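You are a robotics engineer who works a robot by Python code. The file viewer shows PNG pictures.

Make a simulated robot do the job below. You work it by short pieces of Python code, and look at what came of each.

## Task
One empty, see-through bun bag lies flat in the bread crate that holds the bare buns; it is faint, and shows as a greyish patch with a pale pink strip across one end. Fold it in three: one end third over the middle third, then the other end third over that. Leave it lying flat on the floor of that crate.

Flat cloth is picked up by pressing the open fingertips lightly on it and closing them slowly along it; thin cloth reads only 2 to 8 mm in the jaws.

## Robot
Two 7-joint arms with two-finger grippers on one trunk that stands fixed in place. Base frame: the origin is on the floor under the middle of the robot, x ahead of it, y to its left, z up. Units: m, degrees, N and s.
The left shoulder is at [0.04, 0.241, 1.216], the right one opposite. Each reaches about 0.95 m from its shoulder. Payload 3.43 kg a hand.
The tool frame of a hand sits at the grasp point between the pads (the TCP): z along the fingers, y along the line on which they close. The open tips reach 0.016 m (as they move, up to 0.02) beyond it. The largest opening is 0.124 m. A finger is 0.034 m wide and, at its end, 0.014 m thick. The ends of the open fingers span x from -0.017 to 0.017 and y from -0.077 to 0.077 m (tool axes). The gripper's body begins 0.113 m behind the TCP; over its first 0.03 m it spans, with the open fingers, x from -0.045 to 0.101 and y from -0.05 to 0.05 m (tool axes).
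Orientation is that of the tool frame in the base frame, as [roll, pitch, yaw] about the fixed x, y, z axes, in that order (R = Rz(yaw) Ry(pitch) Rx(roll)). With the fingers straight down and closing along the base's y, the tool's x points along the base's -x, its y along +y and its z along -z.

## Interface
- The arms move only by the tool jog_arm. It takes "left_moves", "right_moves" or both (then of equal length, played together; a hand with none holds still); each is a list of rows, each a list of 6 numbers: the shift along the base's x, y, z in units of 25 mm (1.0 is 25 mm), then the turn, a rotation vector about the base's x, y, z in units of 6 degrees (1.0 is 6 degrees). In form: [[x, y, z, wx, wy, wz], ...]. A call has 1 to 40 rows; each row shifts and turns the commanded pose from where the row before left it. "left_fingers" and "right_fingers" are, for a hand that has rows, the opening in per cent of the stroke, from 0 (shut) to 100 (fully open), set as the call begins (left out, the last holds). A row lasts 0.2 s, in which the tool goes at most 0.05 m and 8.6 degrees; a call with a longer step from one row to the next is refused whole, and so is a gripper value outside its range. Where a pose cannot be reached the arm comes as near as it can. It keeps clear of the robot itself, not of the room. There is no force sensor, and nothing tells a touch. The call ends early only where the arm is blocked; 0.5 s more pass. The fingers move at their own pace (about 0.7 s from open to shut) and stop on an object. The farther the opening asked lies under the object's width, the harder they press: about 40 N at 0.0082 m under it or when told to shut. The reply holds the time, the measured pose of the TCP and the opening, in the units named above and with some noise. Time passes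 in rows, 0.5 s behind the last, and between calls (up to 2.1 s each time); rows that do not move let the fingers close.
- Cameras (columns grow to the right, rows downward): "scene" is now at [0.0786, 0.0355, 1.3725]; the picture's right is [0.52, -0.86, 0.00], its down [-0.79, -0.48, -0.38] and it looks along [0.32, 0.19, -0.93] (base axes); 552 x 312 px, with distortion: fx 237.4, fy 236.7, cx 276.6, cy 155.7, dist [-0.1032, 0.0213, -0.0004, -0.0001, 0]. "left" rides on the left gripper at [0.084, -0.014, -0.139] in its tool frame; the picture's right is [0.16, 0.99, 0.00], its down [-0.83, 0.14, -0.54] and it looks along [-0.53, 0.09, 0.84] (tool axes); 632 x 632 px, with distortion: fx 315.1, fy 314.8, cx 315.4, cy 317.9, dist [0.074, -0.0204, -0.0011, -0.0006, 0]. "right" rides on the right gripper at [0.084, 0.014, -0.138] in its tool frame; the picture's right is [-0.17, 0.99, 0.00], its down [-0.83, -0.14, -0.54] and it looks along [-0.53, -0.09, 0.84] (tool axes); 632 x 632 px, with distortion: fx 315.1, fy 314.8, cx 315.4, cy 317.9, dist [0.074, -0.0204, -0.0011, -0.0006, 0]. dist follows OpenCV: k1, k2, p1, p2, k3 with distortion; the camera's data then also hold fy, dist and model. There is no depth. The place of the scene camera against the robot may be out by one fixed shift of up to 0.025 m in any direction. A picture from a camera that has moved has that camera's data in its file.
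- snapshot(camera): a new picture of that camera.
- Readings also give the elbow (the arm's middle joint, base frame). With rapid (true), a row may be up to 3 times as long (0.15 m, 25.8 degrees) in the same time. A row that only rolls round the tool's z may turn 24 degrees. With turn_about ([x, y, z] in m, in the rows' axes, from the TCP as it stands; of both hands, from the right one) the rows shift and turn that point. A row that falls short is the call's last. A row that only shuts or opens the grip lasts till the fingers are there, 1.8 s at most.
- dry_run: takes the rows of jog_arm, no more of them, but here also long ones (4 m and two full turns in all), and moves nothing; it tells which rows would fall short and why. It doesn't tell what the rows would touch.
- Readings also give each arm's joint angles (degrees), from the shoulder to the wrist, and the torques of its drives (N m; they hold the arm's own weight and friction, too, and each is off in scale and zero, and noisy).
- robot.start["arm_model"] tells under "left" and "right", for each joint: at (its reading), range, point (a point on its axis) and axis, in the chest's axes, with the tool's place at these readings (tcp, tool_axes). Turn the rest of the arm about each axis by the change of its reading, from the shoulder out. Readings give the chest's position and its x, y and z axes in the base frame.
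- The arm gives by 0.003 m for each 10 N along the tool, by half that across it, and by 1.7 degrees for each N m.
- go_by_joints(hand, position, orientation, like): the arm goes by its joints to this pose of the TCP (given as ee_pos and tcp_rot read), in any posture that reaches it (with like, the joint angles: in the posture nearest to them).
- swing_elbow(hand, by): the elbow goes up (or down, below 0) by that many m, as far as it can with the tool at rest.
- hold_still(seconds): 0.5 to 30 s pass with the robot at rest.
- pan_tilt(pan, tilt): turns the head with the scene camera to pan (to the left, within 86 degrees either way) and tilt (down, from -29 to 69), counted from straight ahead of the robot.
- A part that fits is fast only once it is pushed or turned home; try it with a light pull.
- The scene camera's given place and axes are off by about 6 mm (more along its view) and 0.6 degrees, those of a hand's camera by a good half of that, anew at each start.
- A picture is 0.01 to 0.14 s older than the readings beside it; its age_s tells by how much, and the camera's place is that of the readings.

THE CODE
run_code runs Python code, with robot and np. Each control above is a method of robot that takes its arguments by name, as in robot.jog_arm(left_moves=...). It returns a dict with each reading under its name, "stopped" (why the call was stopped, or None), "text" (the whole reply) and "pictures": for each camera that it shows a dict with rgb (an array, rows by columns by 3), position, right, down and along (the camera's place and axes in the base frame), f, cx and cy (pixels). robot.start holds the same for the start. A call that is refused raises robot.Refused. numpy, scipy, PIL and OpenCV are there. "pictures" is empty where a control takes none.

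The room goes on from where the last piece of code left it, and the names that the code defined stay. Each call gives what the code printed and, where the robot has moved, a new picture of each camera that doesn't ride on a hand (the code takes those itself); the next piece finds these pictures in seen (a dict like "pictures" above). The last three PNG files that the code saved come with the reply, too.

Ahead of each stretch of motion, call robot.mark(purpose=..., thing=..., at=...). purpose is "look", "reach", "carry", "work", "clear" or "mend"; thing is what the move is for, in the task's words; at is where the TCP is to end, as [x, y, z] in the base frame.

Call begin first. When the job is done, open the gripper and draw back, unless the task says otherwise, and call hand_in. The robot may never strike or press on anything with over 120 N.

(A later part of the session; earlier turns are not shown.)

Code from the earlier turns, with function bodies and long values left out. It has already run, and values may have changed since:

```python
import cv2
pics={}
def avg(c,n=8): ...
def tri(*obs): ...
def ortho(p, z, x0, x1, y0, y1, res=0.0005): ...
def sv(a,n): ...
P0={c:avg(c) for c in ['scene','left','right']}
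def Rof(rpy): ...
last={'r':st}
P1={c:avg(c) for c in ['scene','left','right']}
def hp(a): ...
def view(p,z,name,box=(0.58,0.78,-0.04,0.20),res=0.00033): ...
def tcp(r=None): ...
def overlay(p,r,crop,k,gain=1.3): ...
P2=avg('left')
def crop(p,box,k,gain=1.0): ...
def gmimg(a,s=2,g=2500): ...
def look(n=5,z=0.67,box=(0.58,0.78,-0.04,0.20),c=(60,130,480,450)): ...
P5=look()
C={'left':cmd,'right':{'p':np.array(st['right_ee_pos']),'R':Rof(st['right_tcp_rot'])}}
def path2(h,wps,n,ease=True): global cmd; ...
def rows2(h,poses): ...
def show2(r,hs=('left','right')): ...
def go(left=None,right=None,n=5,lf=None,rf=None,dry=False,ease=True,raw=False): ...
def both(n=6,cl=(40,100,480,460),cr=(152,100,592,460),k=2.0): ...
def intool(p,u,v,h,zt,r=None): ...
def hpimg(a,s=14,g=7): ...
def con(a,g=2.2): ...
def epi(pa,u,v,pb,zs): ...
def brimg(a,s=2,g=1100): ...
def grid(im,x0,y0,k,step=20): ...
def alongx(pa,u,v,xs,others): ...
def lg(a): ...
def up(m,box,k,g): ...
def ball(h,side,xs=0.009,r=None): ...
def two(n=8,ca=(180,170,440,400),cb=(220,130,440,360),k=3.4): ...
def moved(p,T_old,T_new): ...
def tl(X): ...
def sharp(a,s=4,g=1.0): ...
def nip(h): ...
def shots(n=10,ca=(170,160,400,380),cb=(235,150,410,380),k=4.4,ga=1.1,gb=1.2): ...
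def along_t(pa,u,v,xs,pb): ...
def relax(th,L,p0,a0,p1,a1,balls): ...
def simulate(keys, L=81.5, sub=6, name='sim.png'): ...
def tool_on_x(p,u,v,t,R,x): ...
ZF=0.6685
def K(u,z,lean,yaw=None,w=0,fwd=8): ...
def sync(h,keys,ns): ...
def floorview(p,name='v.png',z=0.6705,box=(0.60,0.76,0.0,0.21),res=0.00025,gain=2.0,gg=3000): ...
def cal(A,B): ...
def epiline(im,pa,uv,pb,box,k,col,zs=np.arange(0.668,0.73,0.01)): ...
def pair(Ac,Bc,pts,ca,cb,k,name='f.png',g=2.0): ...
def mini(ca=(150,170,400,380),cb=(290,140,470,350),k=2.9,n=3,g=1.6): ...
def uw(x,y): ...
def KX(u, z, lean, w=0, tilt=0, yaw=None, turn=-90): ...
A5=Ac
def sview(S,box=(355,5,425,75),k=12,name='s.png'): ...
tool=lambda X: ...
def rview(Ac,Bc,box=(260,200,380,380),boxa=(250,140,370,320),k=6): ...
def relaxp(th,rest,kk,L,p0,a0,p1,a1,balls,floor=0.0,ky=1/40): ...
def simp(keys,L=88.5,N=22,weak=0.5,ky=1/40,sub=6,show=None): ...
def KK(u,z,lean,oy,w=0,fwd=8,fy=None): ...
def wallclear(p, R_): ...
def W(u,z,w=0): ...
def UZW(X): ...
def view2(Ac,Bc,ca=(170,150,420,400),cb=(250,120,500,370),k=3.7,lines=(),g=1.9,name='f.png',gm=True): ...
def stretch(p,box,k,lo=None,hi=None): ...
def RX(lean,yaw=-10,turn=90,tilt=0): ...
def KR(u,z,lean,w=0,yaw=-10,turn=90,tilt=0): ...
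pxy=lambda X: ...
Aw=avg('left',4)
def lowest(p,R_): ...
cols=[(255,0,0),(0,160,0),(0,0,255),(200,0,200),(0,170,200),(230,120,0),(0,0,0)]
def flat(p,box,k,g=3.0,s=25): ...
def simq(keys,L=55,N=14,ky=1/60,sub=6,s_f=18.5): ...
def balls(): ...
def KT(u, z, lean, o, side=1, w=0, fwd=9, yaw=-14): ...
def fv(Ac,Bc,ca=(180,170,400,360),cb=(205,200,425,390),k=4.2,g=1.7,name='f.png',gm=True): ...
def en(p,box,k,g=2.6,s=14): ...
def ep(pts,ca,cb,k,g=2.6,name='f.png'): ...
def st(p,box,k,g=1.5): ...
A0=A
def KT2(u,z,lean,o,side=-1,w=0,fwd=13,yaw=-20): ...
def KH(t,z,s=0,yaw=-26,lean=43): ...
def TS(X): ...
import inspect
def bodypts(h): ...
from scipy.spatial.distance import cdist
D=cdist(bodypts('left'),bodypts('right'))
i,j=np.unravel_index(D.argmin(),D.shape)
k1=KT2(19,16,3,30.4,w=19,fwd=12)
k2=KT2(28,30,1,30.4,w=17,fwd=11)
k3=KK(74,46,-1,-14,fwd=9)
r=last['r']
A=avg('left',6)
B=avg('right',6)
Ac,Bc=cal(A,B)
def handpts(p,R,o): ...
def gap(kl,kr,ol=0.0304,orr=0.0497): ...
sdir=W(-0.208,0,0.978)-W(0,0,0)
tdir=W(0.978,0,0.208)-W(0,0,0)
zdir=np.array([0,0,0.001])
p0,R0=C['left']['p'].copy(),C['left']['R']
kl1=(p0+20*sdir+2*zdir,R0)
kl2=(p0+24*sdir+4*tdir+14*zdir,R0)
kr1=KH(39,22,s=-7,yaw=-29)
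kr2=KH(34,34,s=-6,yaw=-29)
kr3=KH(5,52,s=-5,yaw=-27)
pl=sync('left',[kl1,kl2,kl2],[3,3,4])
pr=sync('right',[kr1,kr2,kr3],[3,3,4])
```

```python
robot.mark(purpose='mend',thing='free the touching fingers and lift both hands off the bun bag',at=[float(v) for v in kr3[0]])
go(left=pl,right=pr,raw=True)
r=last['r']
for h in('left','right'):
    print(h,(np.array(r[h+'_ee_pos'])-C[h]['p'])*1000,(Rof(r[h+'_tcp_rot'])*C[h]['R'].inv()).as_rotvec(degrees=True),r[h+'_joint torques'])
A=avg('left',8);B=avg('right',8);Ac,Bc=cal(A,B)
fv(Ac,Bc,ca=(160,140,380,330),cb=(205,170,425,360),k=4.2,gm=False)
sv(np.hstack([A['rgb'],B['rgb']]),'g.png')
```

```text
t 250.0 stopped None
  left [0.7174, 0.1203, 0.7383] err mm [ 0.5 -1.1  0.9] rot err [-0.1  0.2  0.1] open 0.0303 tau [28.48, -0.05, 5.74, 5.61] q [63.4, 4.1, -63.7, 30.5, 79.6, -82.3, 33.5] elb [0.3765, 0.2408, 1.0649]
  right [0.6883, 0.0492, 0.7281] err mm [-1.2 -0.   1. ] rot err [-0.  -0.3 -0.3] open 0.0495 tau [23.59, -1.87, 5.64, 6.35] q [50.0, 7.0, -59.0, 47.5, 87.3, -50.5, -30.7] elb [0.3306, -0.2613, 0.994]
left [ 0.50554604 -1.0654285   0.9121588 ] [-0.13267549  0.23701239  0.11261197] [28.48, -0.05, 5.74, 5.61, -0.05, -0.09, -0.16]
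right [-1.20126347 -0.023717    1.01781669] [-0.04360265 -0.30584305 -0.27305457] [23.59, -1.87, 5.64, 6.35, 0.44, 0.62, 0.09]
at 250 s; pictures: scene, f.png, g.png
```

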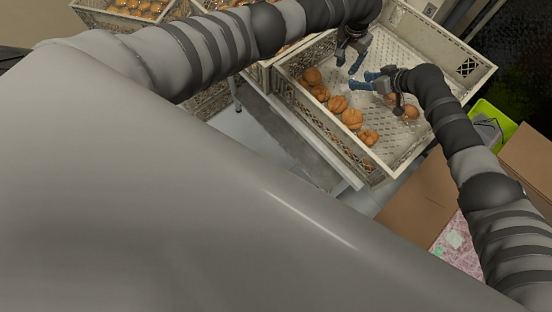

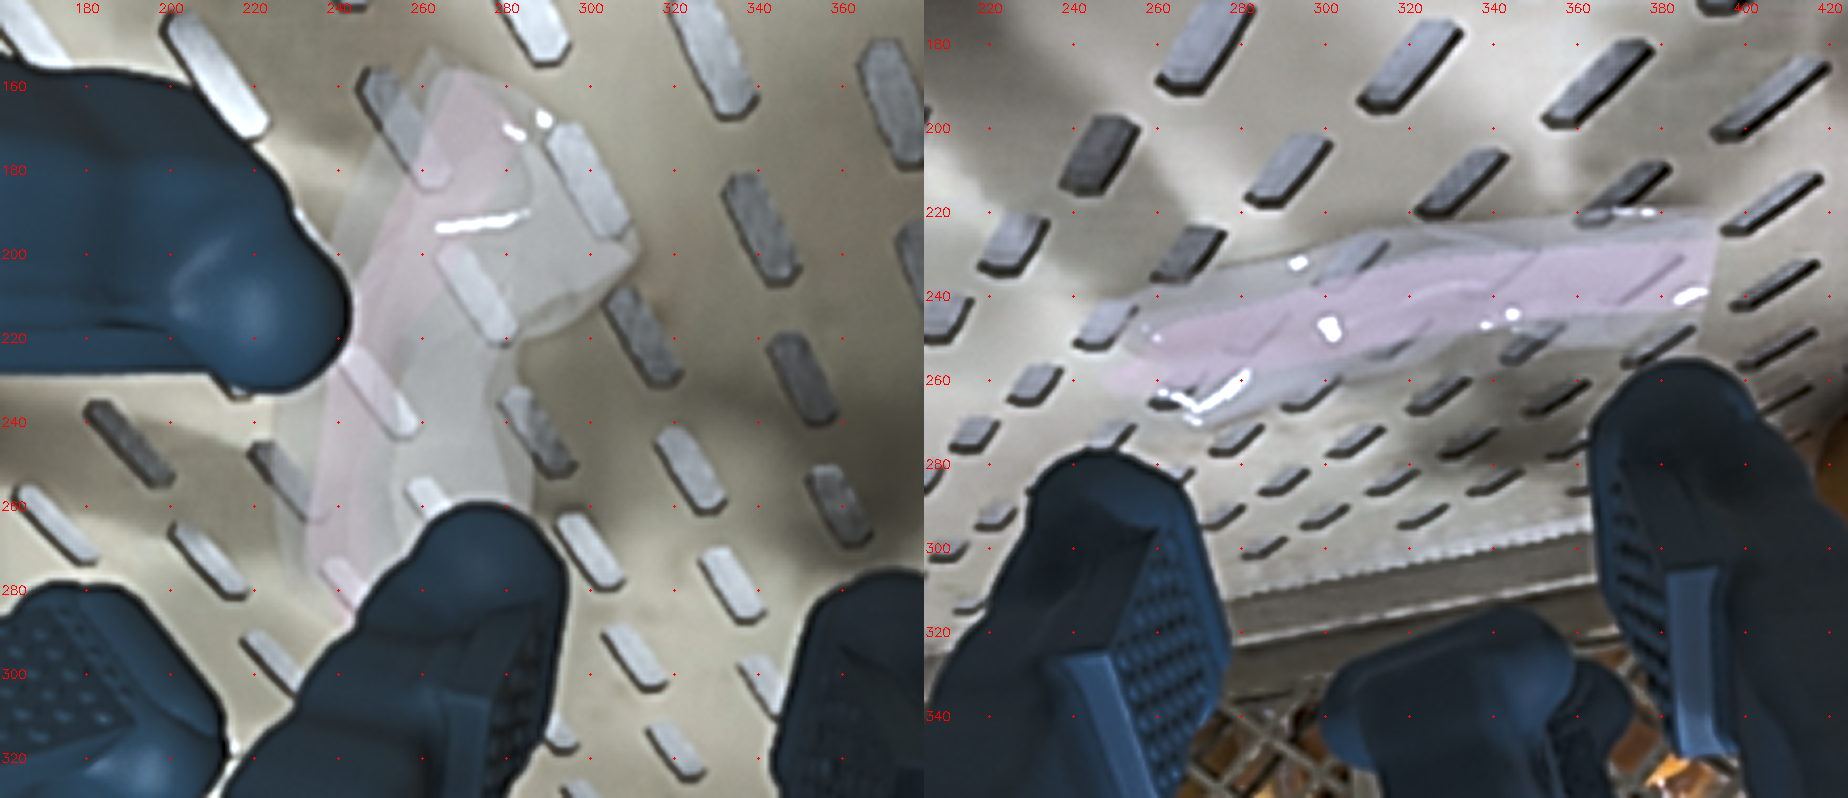

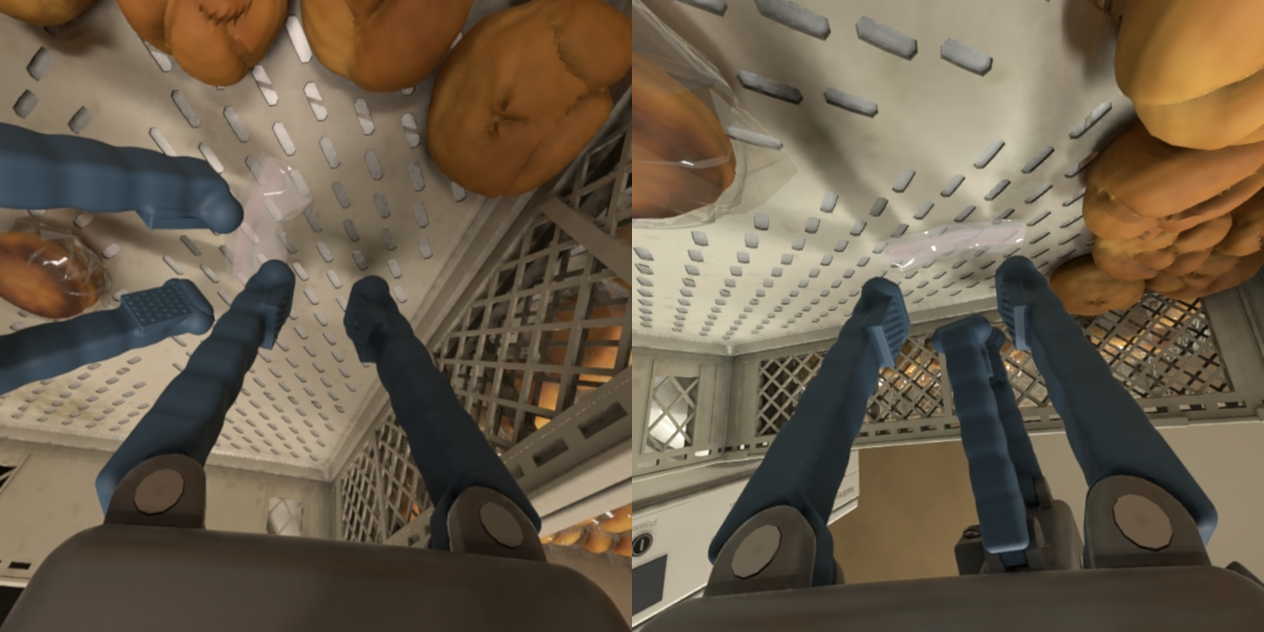

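```python
A=avg('left',14);B=avg('right',14);Ac,Bc=cal(A,B)
a=en(Ac,(210,140,325,300),8,2.8);b=en(Bc,(238,205,408,285),11,2.8)
sv(a,'a.png');sv(b,'b.png')
```

```text
at 250 s; pictures: a.png, b.png
```

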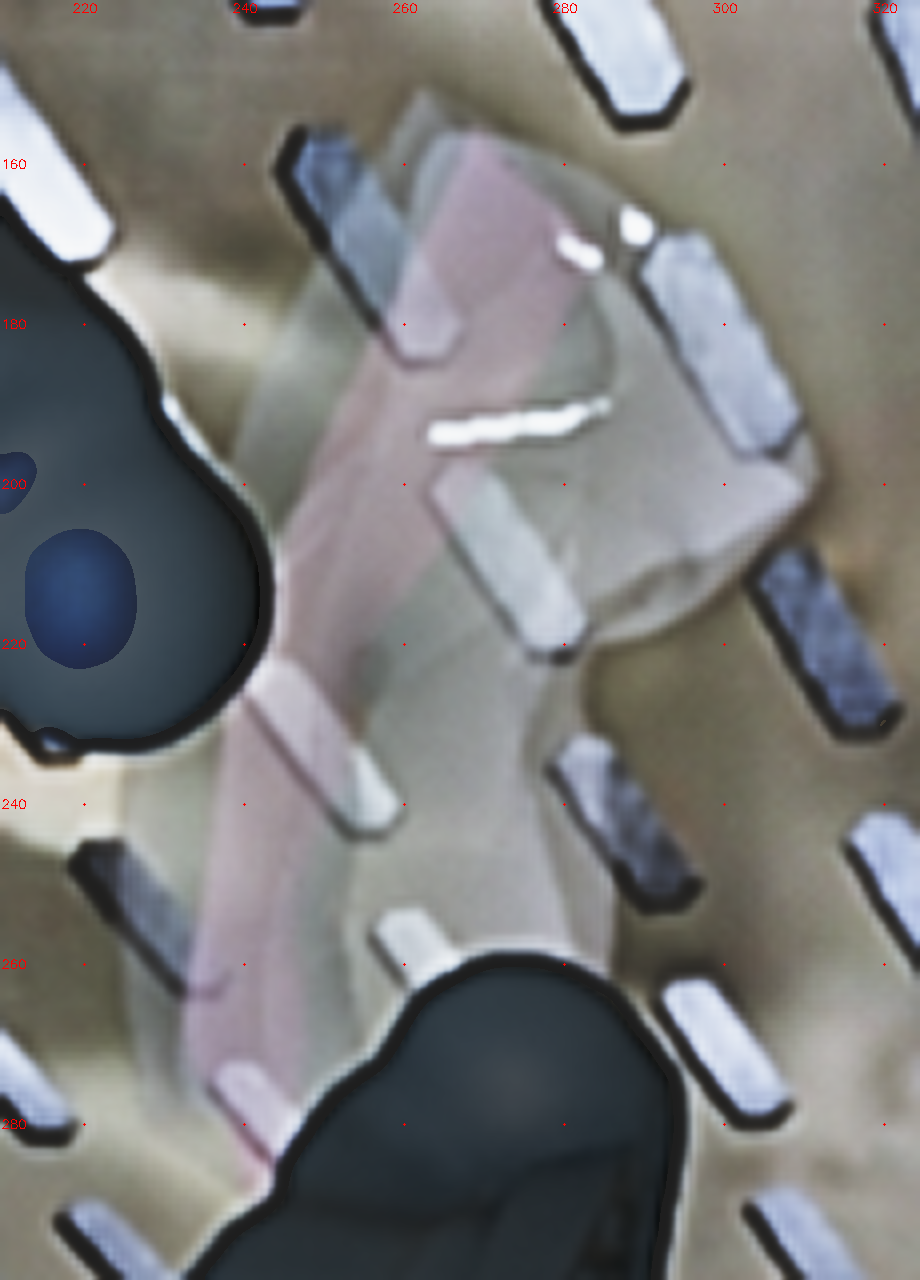

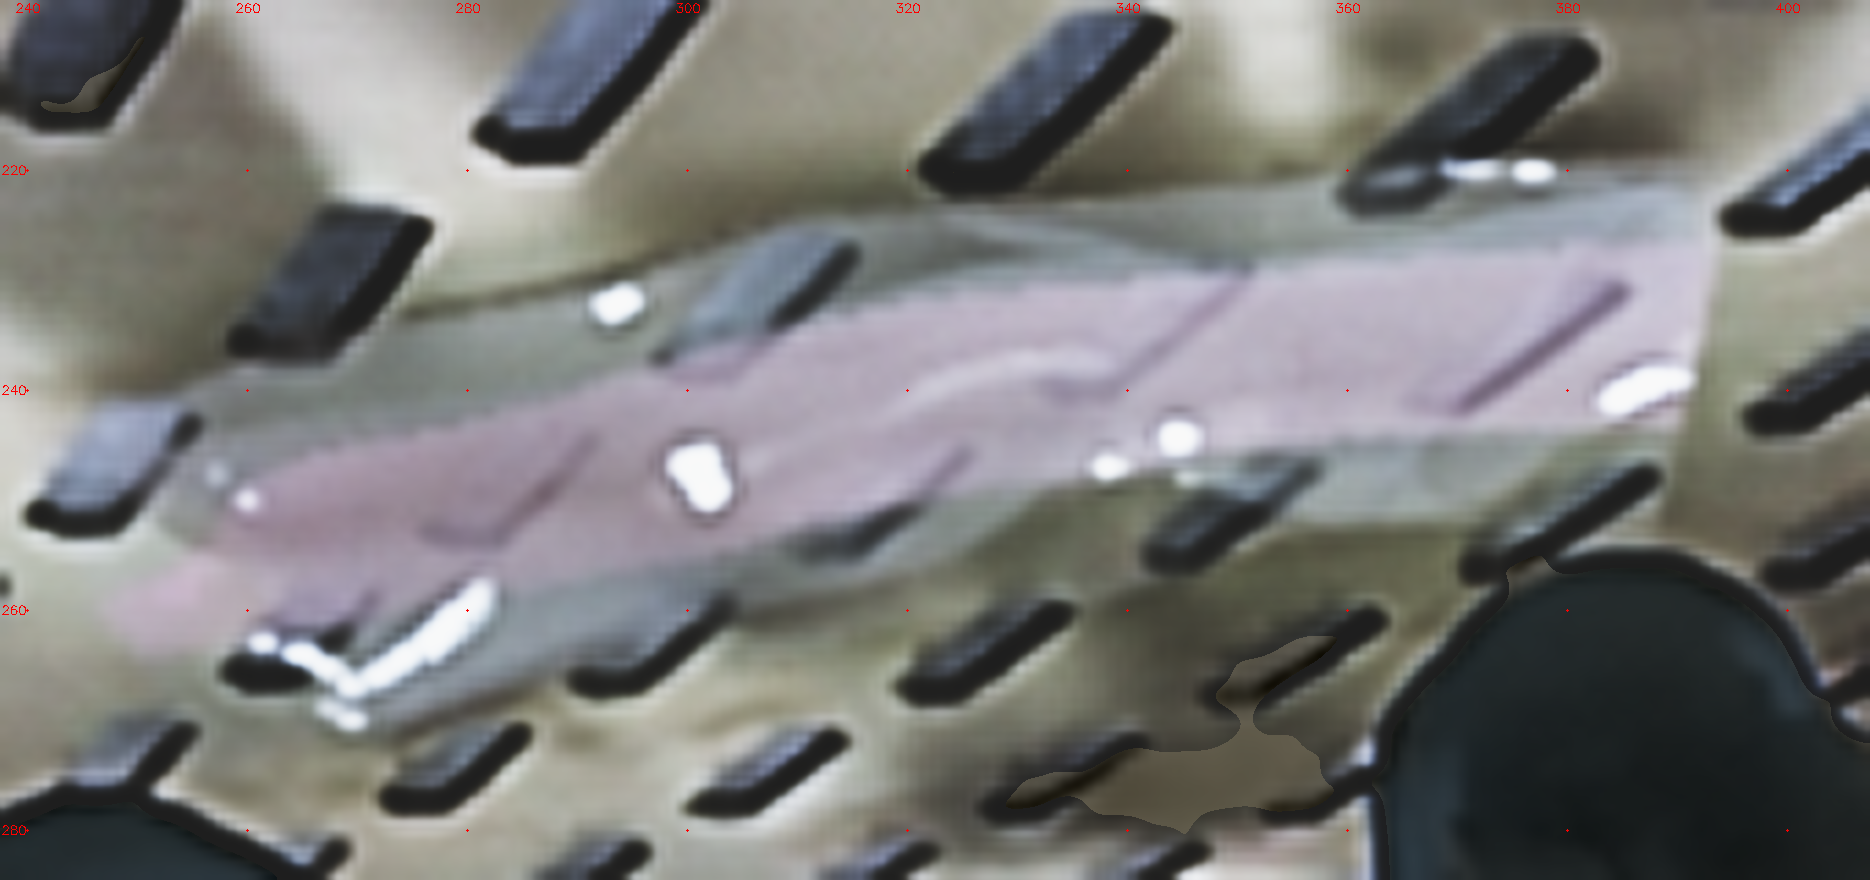

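```python
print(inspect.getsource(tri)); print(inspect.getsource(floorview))
pairs={'near hinge corner':((262.5,151),(393,219)),'pink near a':((269.5,156.5),(393,226)),'pink near b':((283,174),(390,243)),'near free corner':((310,201),(388,251)),'pink far a':((240.5,288),(247,259))}
for k_,(a_,b_) in pairs.items():
    o=tri(Ac,a_,Bc,b_) if len(inspect.signature(tri).parameters)==4 else tri([(Ac,a_),(Bc,b_)])
    print(k_,TS(o[0]) if isinstance(o,tuple) else TS(o),o[1] if isinstance(o,tuple) else '')
ep([(262.5,151),(269.5,156.5),(283,174),(310,201),(281,222),(286,255),(240.5,288),(228,279)],(210,140,325,300),(238,200,418,290),6.2)
```

```text
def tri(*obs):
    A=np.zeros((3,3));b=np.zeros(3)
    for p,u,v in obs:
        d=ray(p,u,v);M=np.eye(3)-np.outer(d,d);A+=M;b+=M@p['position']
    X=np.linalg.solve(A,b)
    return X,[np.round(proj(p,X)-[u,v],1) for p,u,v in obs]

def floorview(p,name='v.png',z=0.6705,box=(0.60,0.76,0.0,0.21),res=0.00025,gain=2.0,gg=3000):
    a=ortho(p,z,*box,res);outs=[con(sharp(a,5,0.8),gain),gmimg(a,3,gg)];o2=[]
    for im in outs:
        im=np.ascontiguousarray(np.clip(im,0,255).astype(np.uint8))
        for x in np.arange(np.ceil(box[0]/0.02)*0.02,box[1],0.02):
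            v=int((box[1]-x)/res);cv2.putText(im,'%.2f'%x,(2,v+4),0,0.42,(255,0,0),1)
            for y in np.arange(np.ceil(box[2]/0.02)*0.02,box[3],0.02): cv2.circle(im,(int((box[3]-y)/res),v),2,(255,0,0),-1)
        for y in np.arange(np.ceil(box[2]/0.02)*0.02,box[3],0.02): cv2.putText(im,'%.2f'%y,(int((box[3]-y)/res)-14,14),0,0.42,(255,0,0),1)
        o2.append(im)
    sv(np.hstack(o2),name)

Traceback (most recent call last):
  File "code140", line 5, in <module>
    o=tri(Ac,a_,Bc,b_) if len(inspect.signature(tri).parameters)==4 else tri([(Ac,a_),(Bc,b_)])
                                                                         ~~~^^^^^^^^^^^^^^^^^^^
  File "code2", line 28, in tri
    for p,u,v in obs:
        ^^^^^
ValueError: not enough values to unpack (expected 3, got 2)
at 250 s; pictures: none, as the robot has not moved
```

```python
for k_,(a_,b_) in pairs.items():
    o=tri((Ac,*a_),(Bc,*b_)); print(k_,TS(o[0]),o[1])
ep([(262.5,151),(269.5,156.5),(283,174),(310,201),(281,222),(286,255),(240.5,288),(228,279)][:len(cols)],(210,140,325,300),(238,200,418,290),6.2)
floorview(Ac,box=(0.63,0.77,0.03,0.15),res=0.00016)
```

```text
near hinge corner [ 20.5   4.3 -54.7] [array([-0.1, -4.4]), array([-3.1,  1.9])]
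pink near a [ 24.7   6.6 -54.6] [array([-0. , -4.8]), array([-3.3,  2.1])]
pink near b [ 34.   13.2 -52. ] [array([ 0.2, -6.1]), array([-4. ,  2.6])]
near free corner [ 50.9  13.  -48.4] [array([  0.7, -14.1]), array([-8.9,  6.4])]
pink far a [28.8  9.  38.7] [array([ 0.1, -0.3]), array([-0.2,  0.2])]
at 250 s; pictures: f.png, v.png
```

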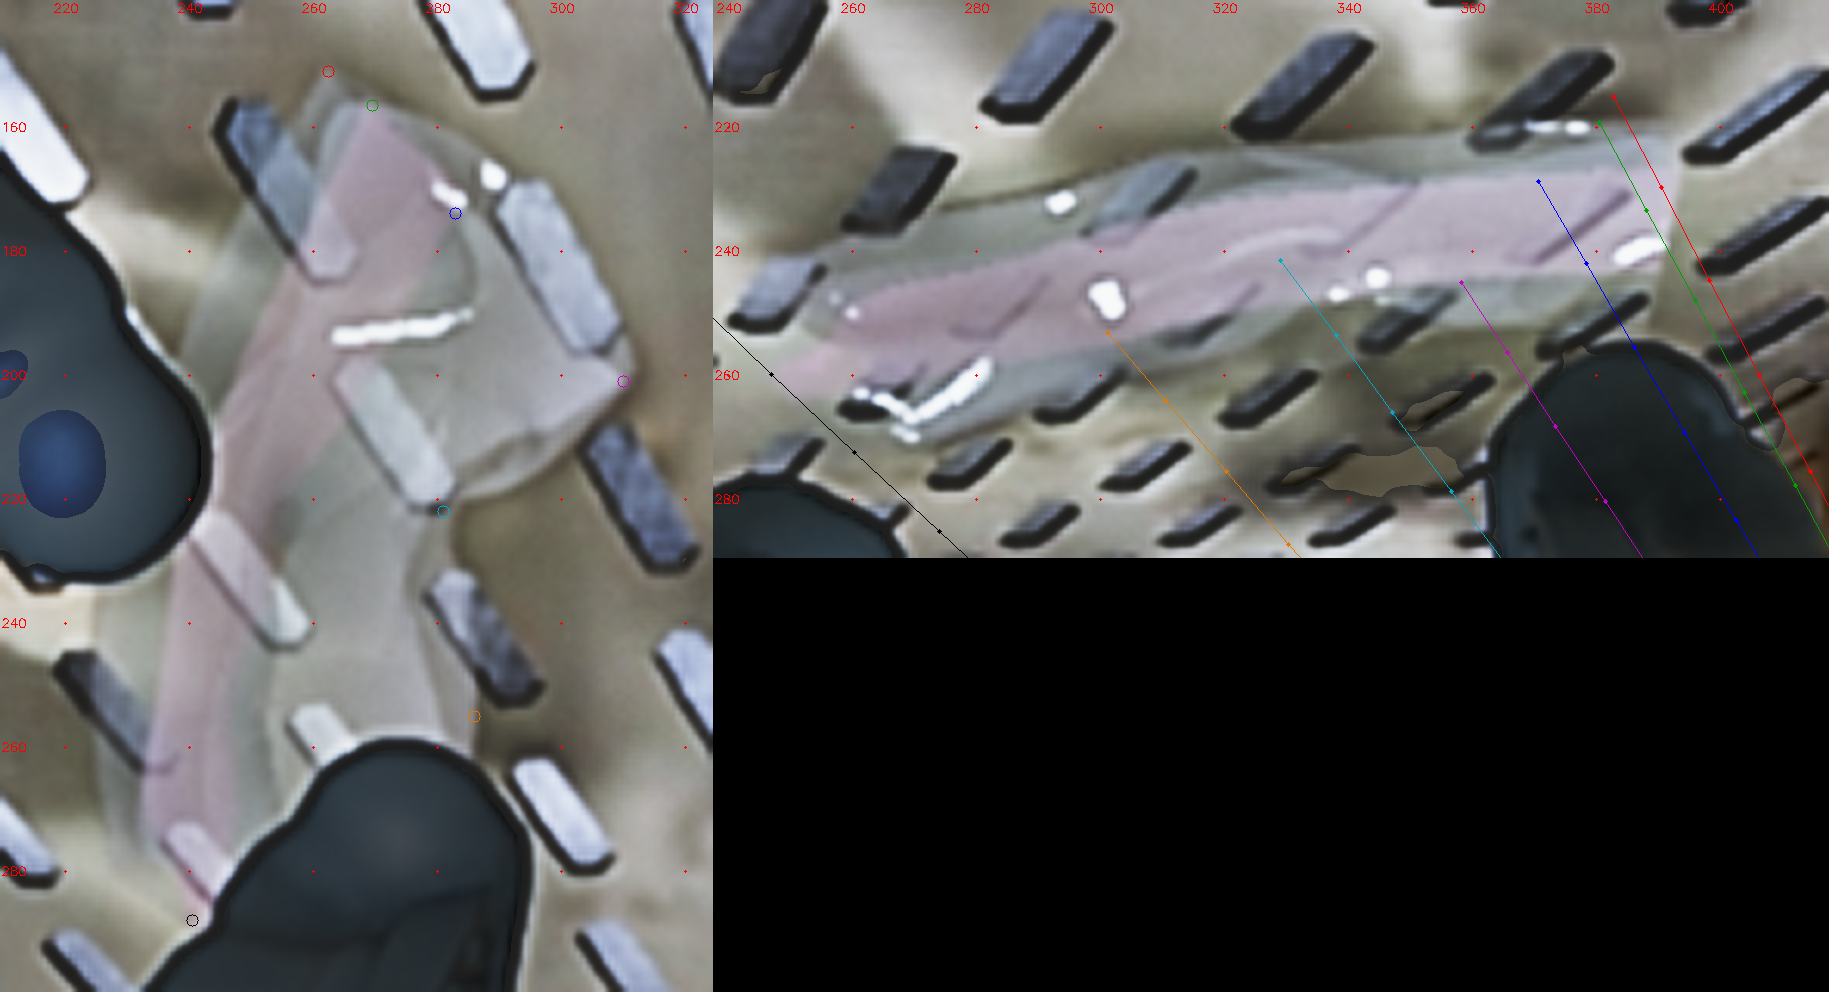

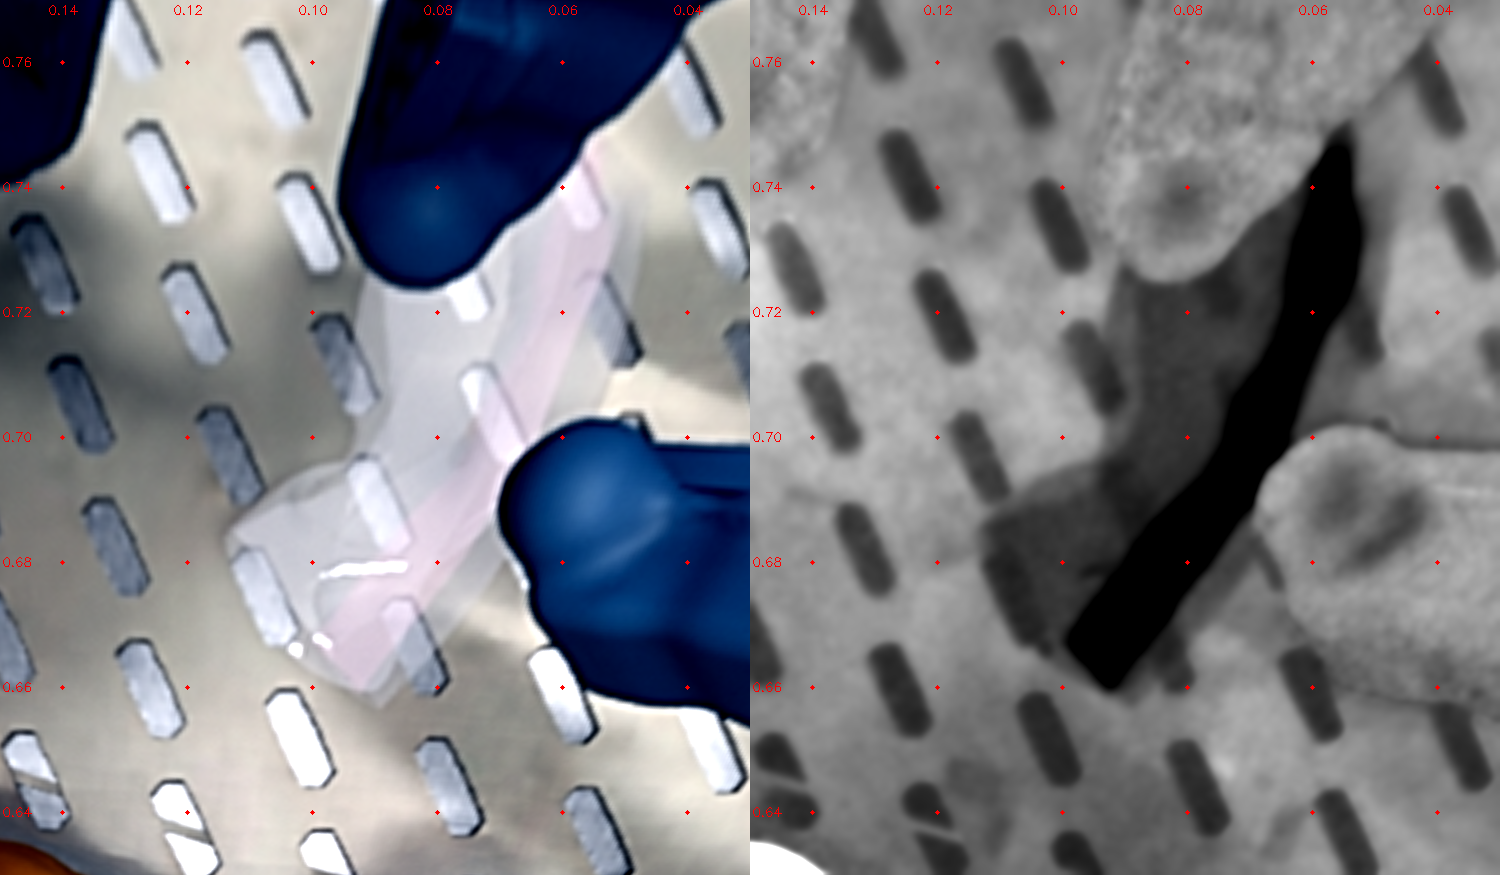

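```python
box=(0.62,0.78,0.0,0.17);res=0.0002
oa=ortho(Ac,ZF,*box,res);ob=ortho(Bc,ZF,*box,res)
def hp(im):
    g=im.astype(np.float32).mean(2);g=g-cv2.GaussianBlur(g,(0,0),25);return np.clip(128+g*3.5,0,255)
ov=np.dstack([hp(oa),hp(ob),hp(ob)])
sv(np.hstack([ov,con(ob,1.8)]),'v.png')
```

```text
at 250 s; pictures: v.png
```

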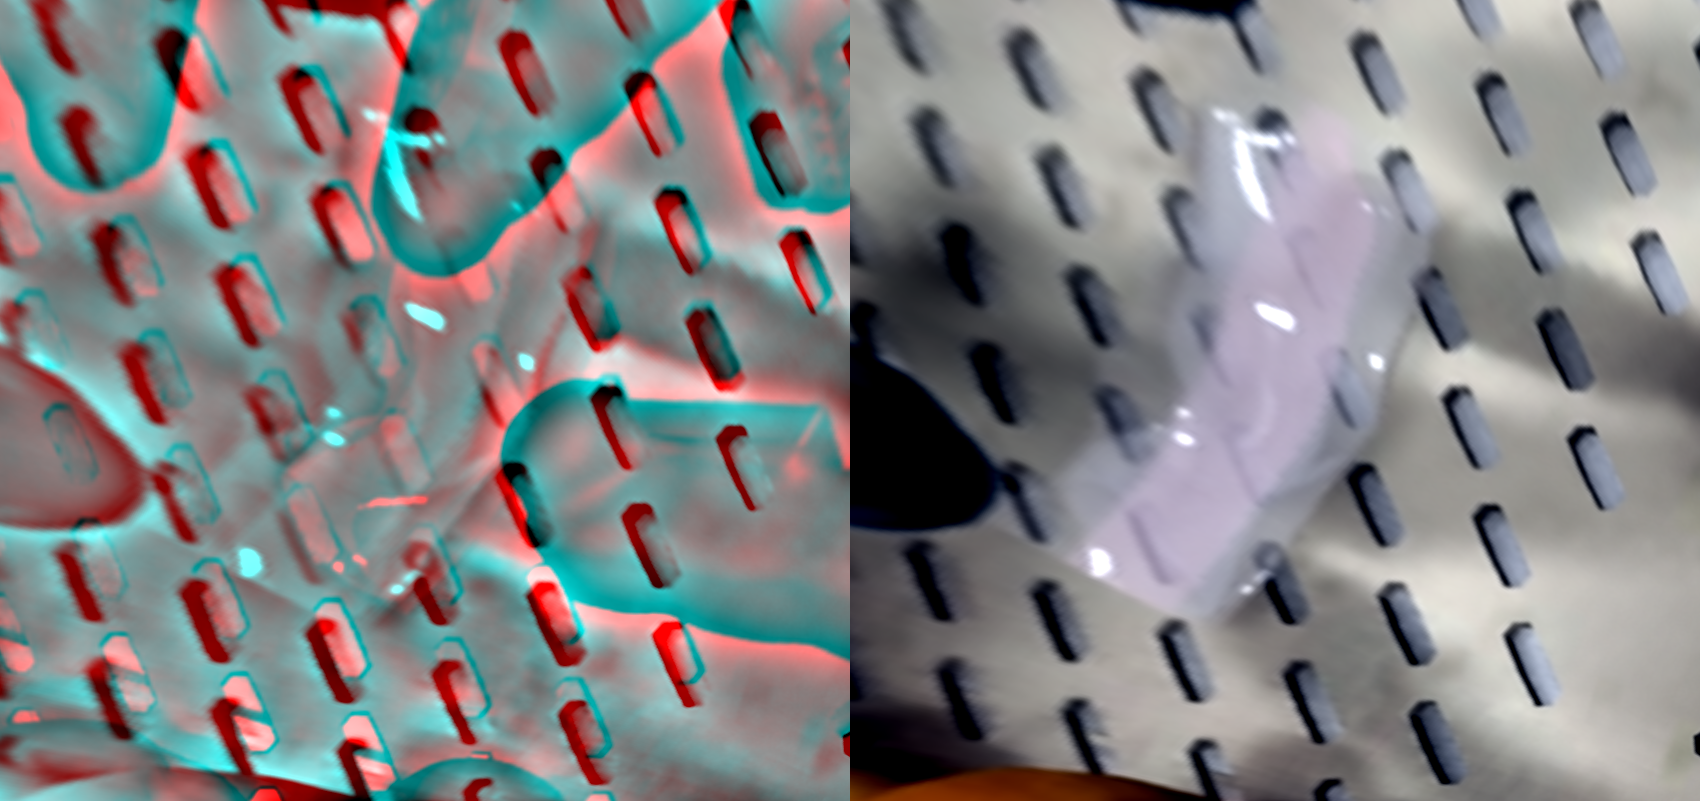

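```python
import os,glob
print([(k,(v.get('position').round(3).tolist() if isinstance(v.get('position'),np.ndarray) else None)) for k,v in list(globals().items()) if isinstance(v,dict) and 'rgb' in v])
print(sorted([(round(os.path.getmtime(f)-os.path.getmtime('v.png')),f) for f in glob.glob('*.png')]));print(os.getcwd())
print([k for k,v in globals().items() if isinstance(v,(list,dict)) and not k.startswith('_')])
```

```text
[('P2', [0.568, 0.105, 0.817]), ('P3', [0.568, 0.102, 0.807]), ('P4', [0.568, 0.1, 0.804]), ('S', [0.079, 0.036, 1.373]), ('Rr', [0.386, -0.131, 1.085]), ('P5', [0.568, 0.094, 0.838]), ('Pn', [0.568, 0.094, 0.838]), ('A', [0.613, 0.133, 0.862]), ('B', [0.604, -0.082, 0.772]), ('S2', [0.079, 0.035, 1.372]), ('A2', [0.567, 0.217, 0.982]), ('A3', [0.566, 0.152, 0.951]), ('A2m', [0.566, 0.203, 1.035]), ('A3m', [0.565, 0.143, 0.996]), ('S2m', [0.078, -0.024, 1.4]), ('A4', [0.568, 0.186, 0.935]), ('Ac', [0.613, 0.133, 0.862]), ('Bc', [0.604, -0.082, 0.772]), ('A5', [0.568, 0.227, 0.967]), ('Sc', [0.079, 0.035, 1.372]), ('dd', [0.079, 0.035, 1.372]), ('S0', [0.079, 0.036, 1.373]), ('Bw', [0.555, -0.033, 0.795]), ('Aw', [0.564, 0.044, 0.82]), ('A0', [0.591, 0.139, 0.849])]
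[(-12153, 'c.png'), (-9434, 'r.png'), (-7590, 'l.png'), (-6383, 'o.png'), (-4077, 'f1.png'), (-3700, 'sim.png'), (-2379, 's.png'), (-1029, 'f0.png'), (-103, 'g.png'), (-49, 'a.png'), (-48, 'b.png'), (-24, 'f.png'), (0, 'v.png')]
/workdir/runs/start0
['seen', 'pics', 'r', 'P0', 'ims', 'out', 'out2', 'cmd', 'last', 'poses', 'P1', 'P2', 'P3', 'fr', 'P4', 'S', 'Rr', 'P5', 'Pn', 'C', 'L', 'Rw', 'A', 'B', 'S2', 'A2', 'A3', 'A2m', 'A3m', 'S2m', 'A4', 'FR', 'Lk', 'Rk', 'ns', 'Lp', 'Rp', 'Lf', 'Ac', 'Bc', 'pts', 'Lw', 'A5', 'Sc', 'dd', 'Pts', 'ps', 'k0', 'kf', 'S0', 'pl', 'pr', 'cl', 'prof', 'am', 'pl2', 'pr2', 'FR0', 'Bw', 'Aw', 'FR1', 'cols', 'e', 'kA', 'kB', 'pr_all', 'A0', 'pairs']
at 250 s; pictures: none, as the robot has not moved
```

```python
print([(k,globals()[k]['position'].round(3)) for k in ('P0','P1') if isinstance(globals()[k],dict) and 'position' in globals()[k]], type(P0),type(P1), list(P1.keys()) if isinstance(P1,dict) else '', list(pics.keys()) if isinstance(pics,dict) else len(pics))
box=(0.58,0.78,-0.02,0.20);res=0.00033
ims_=[]
for p in (P2,P5,A5,A0,Aw,Ac):
    o=ortho(p,ZF+0.001,*box,res);o=np.ascontiguousarray(np.clip(con(sharp(o,4,0.8),2.0),0,255).astype(np.uint8))
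    for x in np.arange(0.58,0.781,0.02):
        for y in np.arange(-0.02,0.201,0.02): cv2.circle(o,(int((box[3]-y)/res),int((box[1]-x)/res)),2,(255,0,0),-1)
    ims_.append(o)
sv(np.vstack([np.hstack(ims_[:3]),np.hstack(ims_[3:])]),'v.png')
```

```text
[] <class 'dict'> <class 'dict'> ['scene', 'left', 'right'] ['scene', 'left', 'right']
at 250 s; pictures: none, as the robot has not moved
```

View /workdir/runs/start0/v.png

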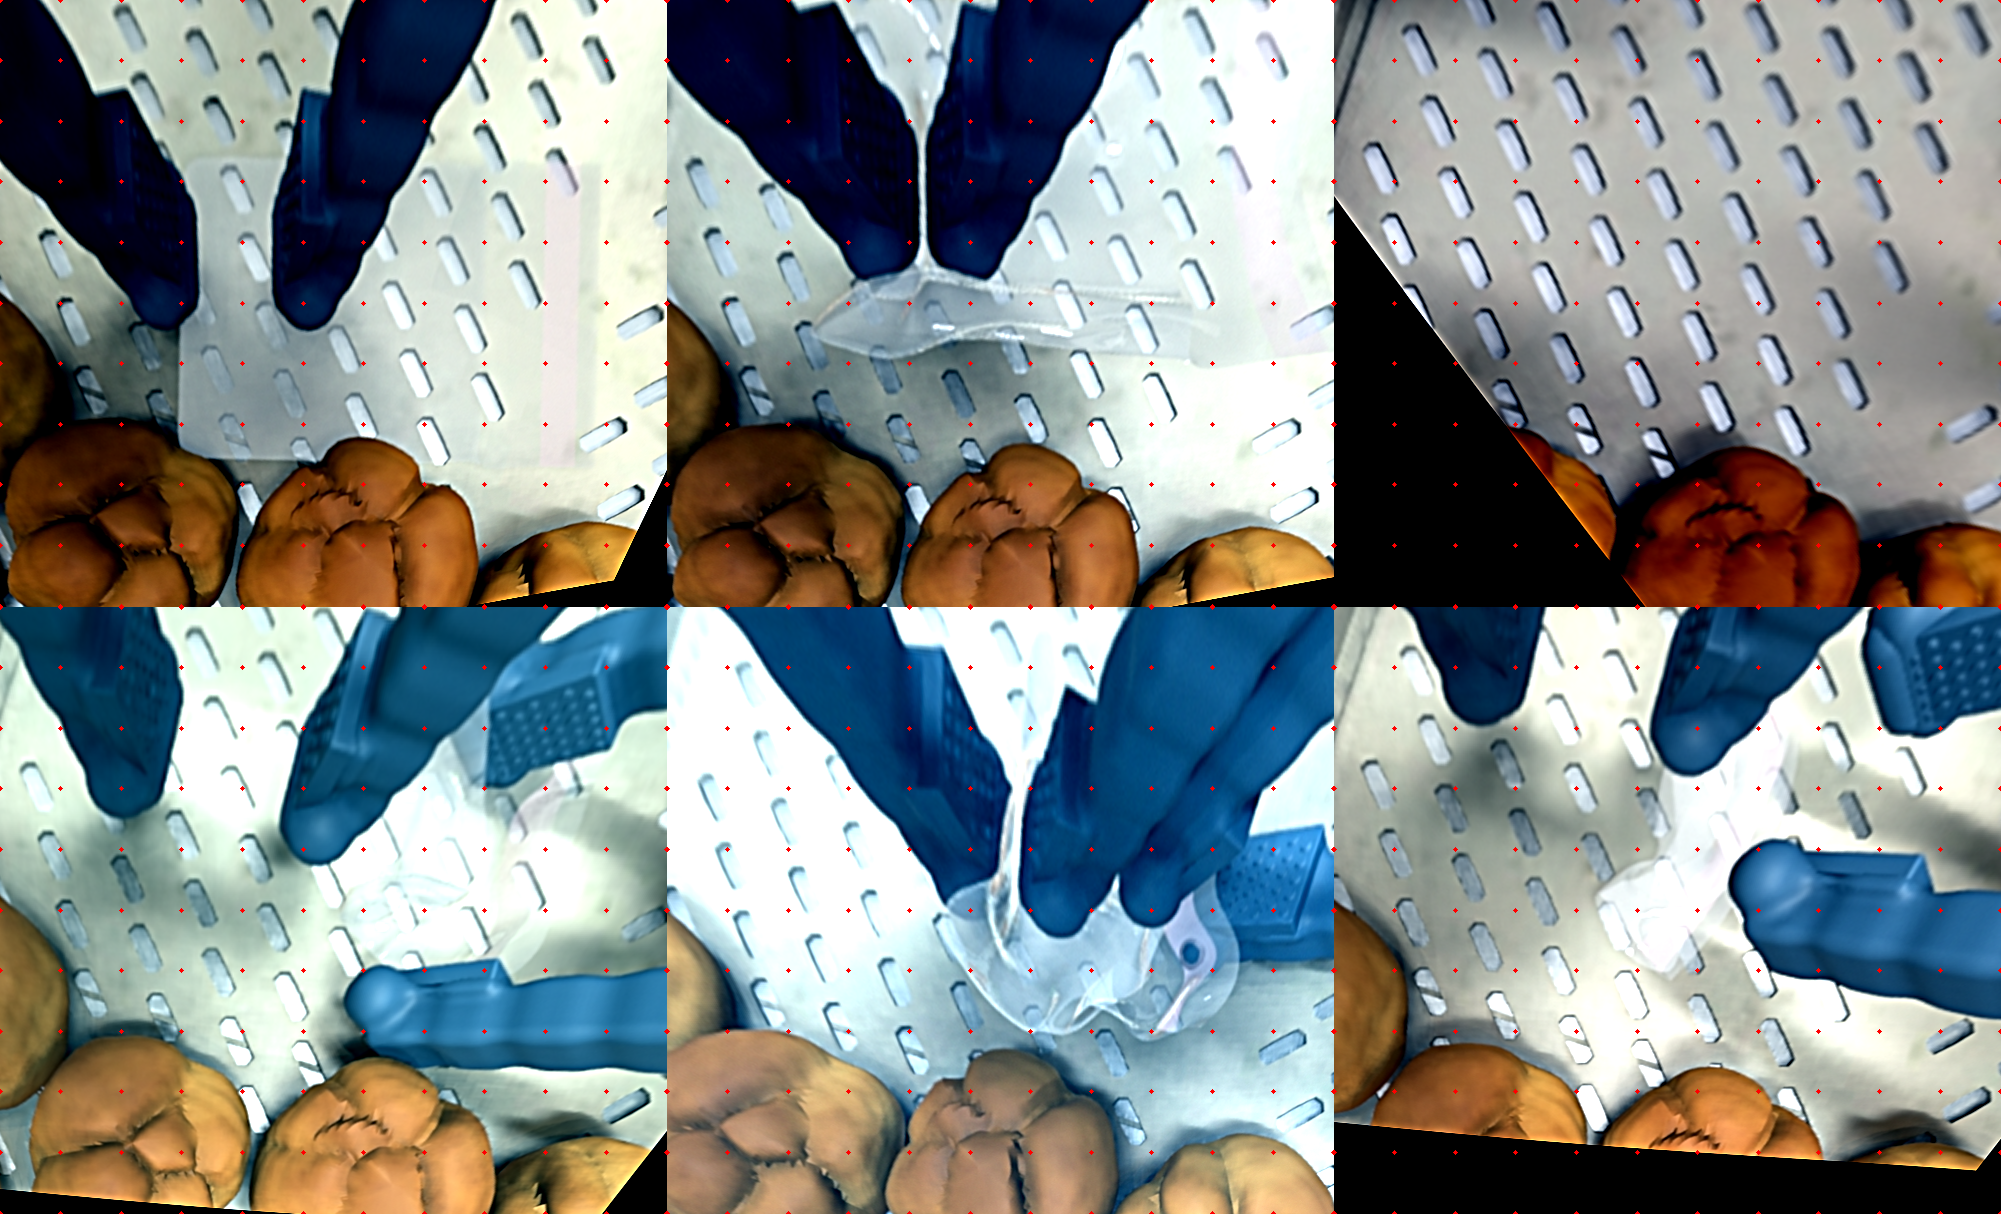

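```python
box=(0.62,0.77,-0.01,0.16);res=0.00027
ims_=[];gs=[]
for p in (P2,A0,Ac):
    o=ortho(p,ZF+0.001,*box,res)
    g=o.astype(np.float32);m=np.percentile(g.mean(2),75)
    e_=np.clip((g-m)*2.2+150,0,255)
    outs=[]
    for im in (e_,gmimg(o,3,3000)):
        im=np.ascontiguousarray(np.clip(im,0,255).astype(np.uint8))
        for x in np.arange(0.62,0.771,0.02):
            for y in np.arange(0,0.161,0.02): cv2.circle(im,(int((box[3]-y)/res),int((box[1]-x)/res)),2,(255,0,0),-1)
        outs.append(im)
    ims_.append(np.vstack(outs))
sv(np.hstack(ims_),'v2.png')
```

```text
at 250 s; pictures: v2.png
```

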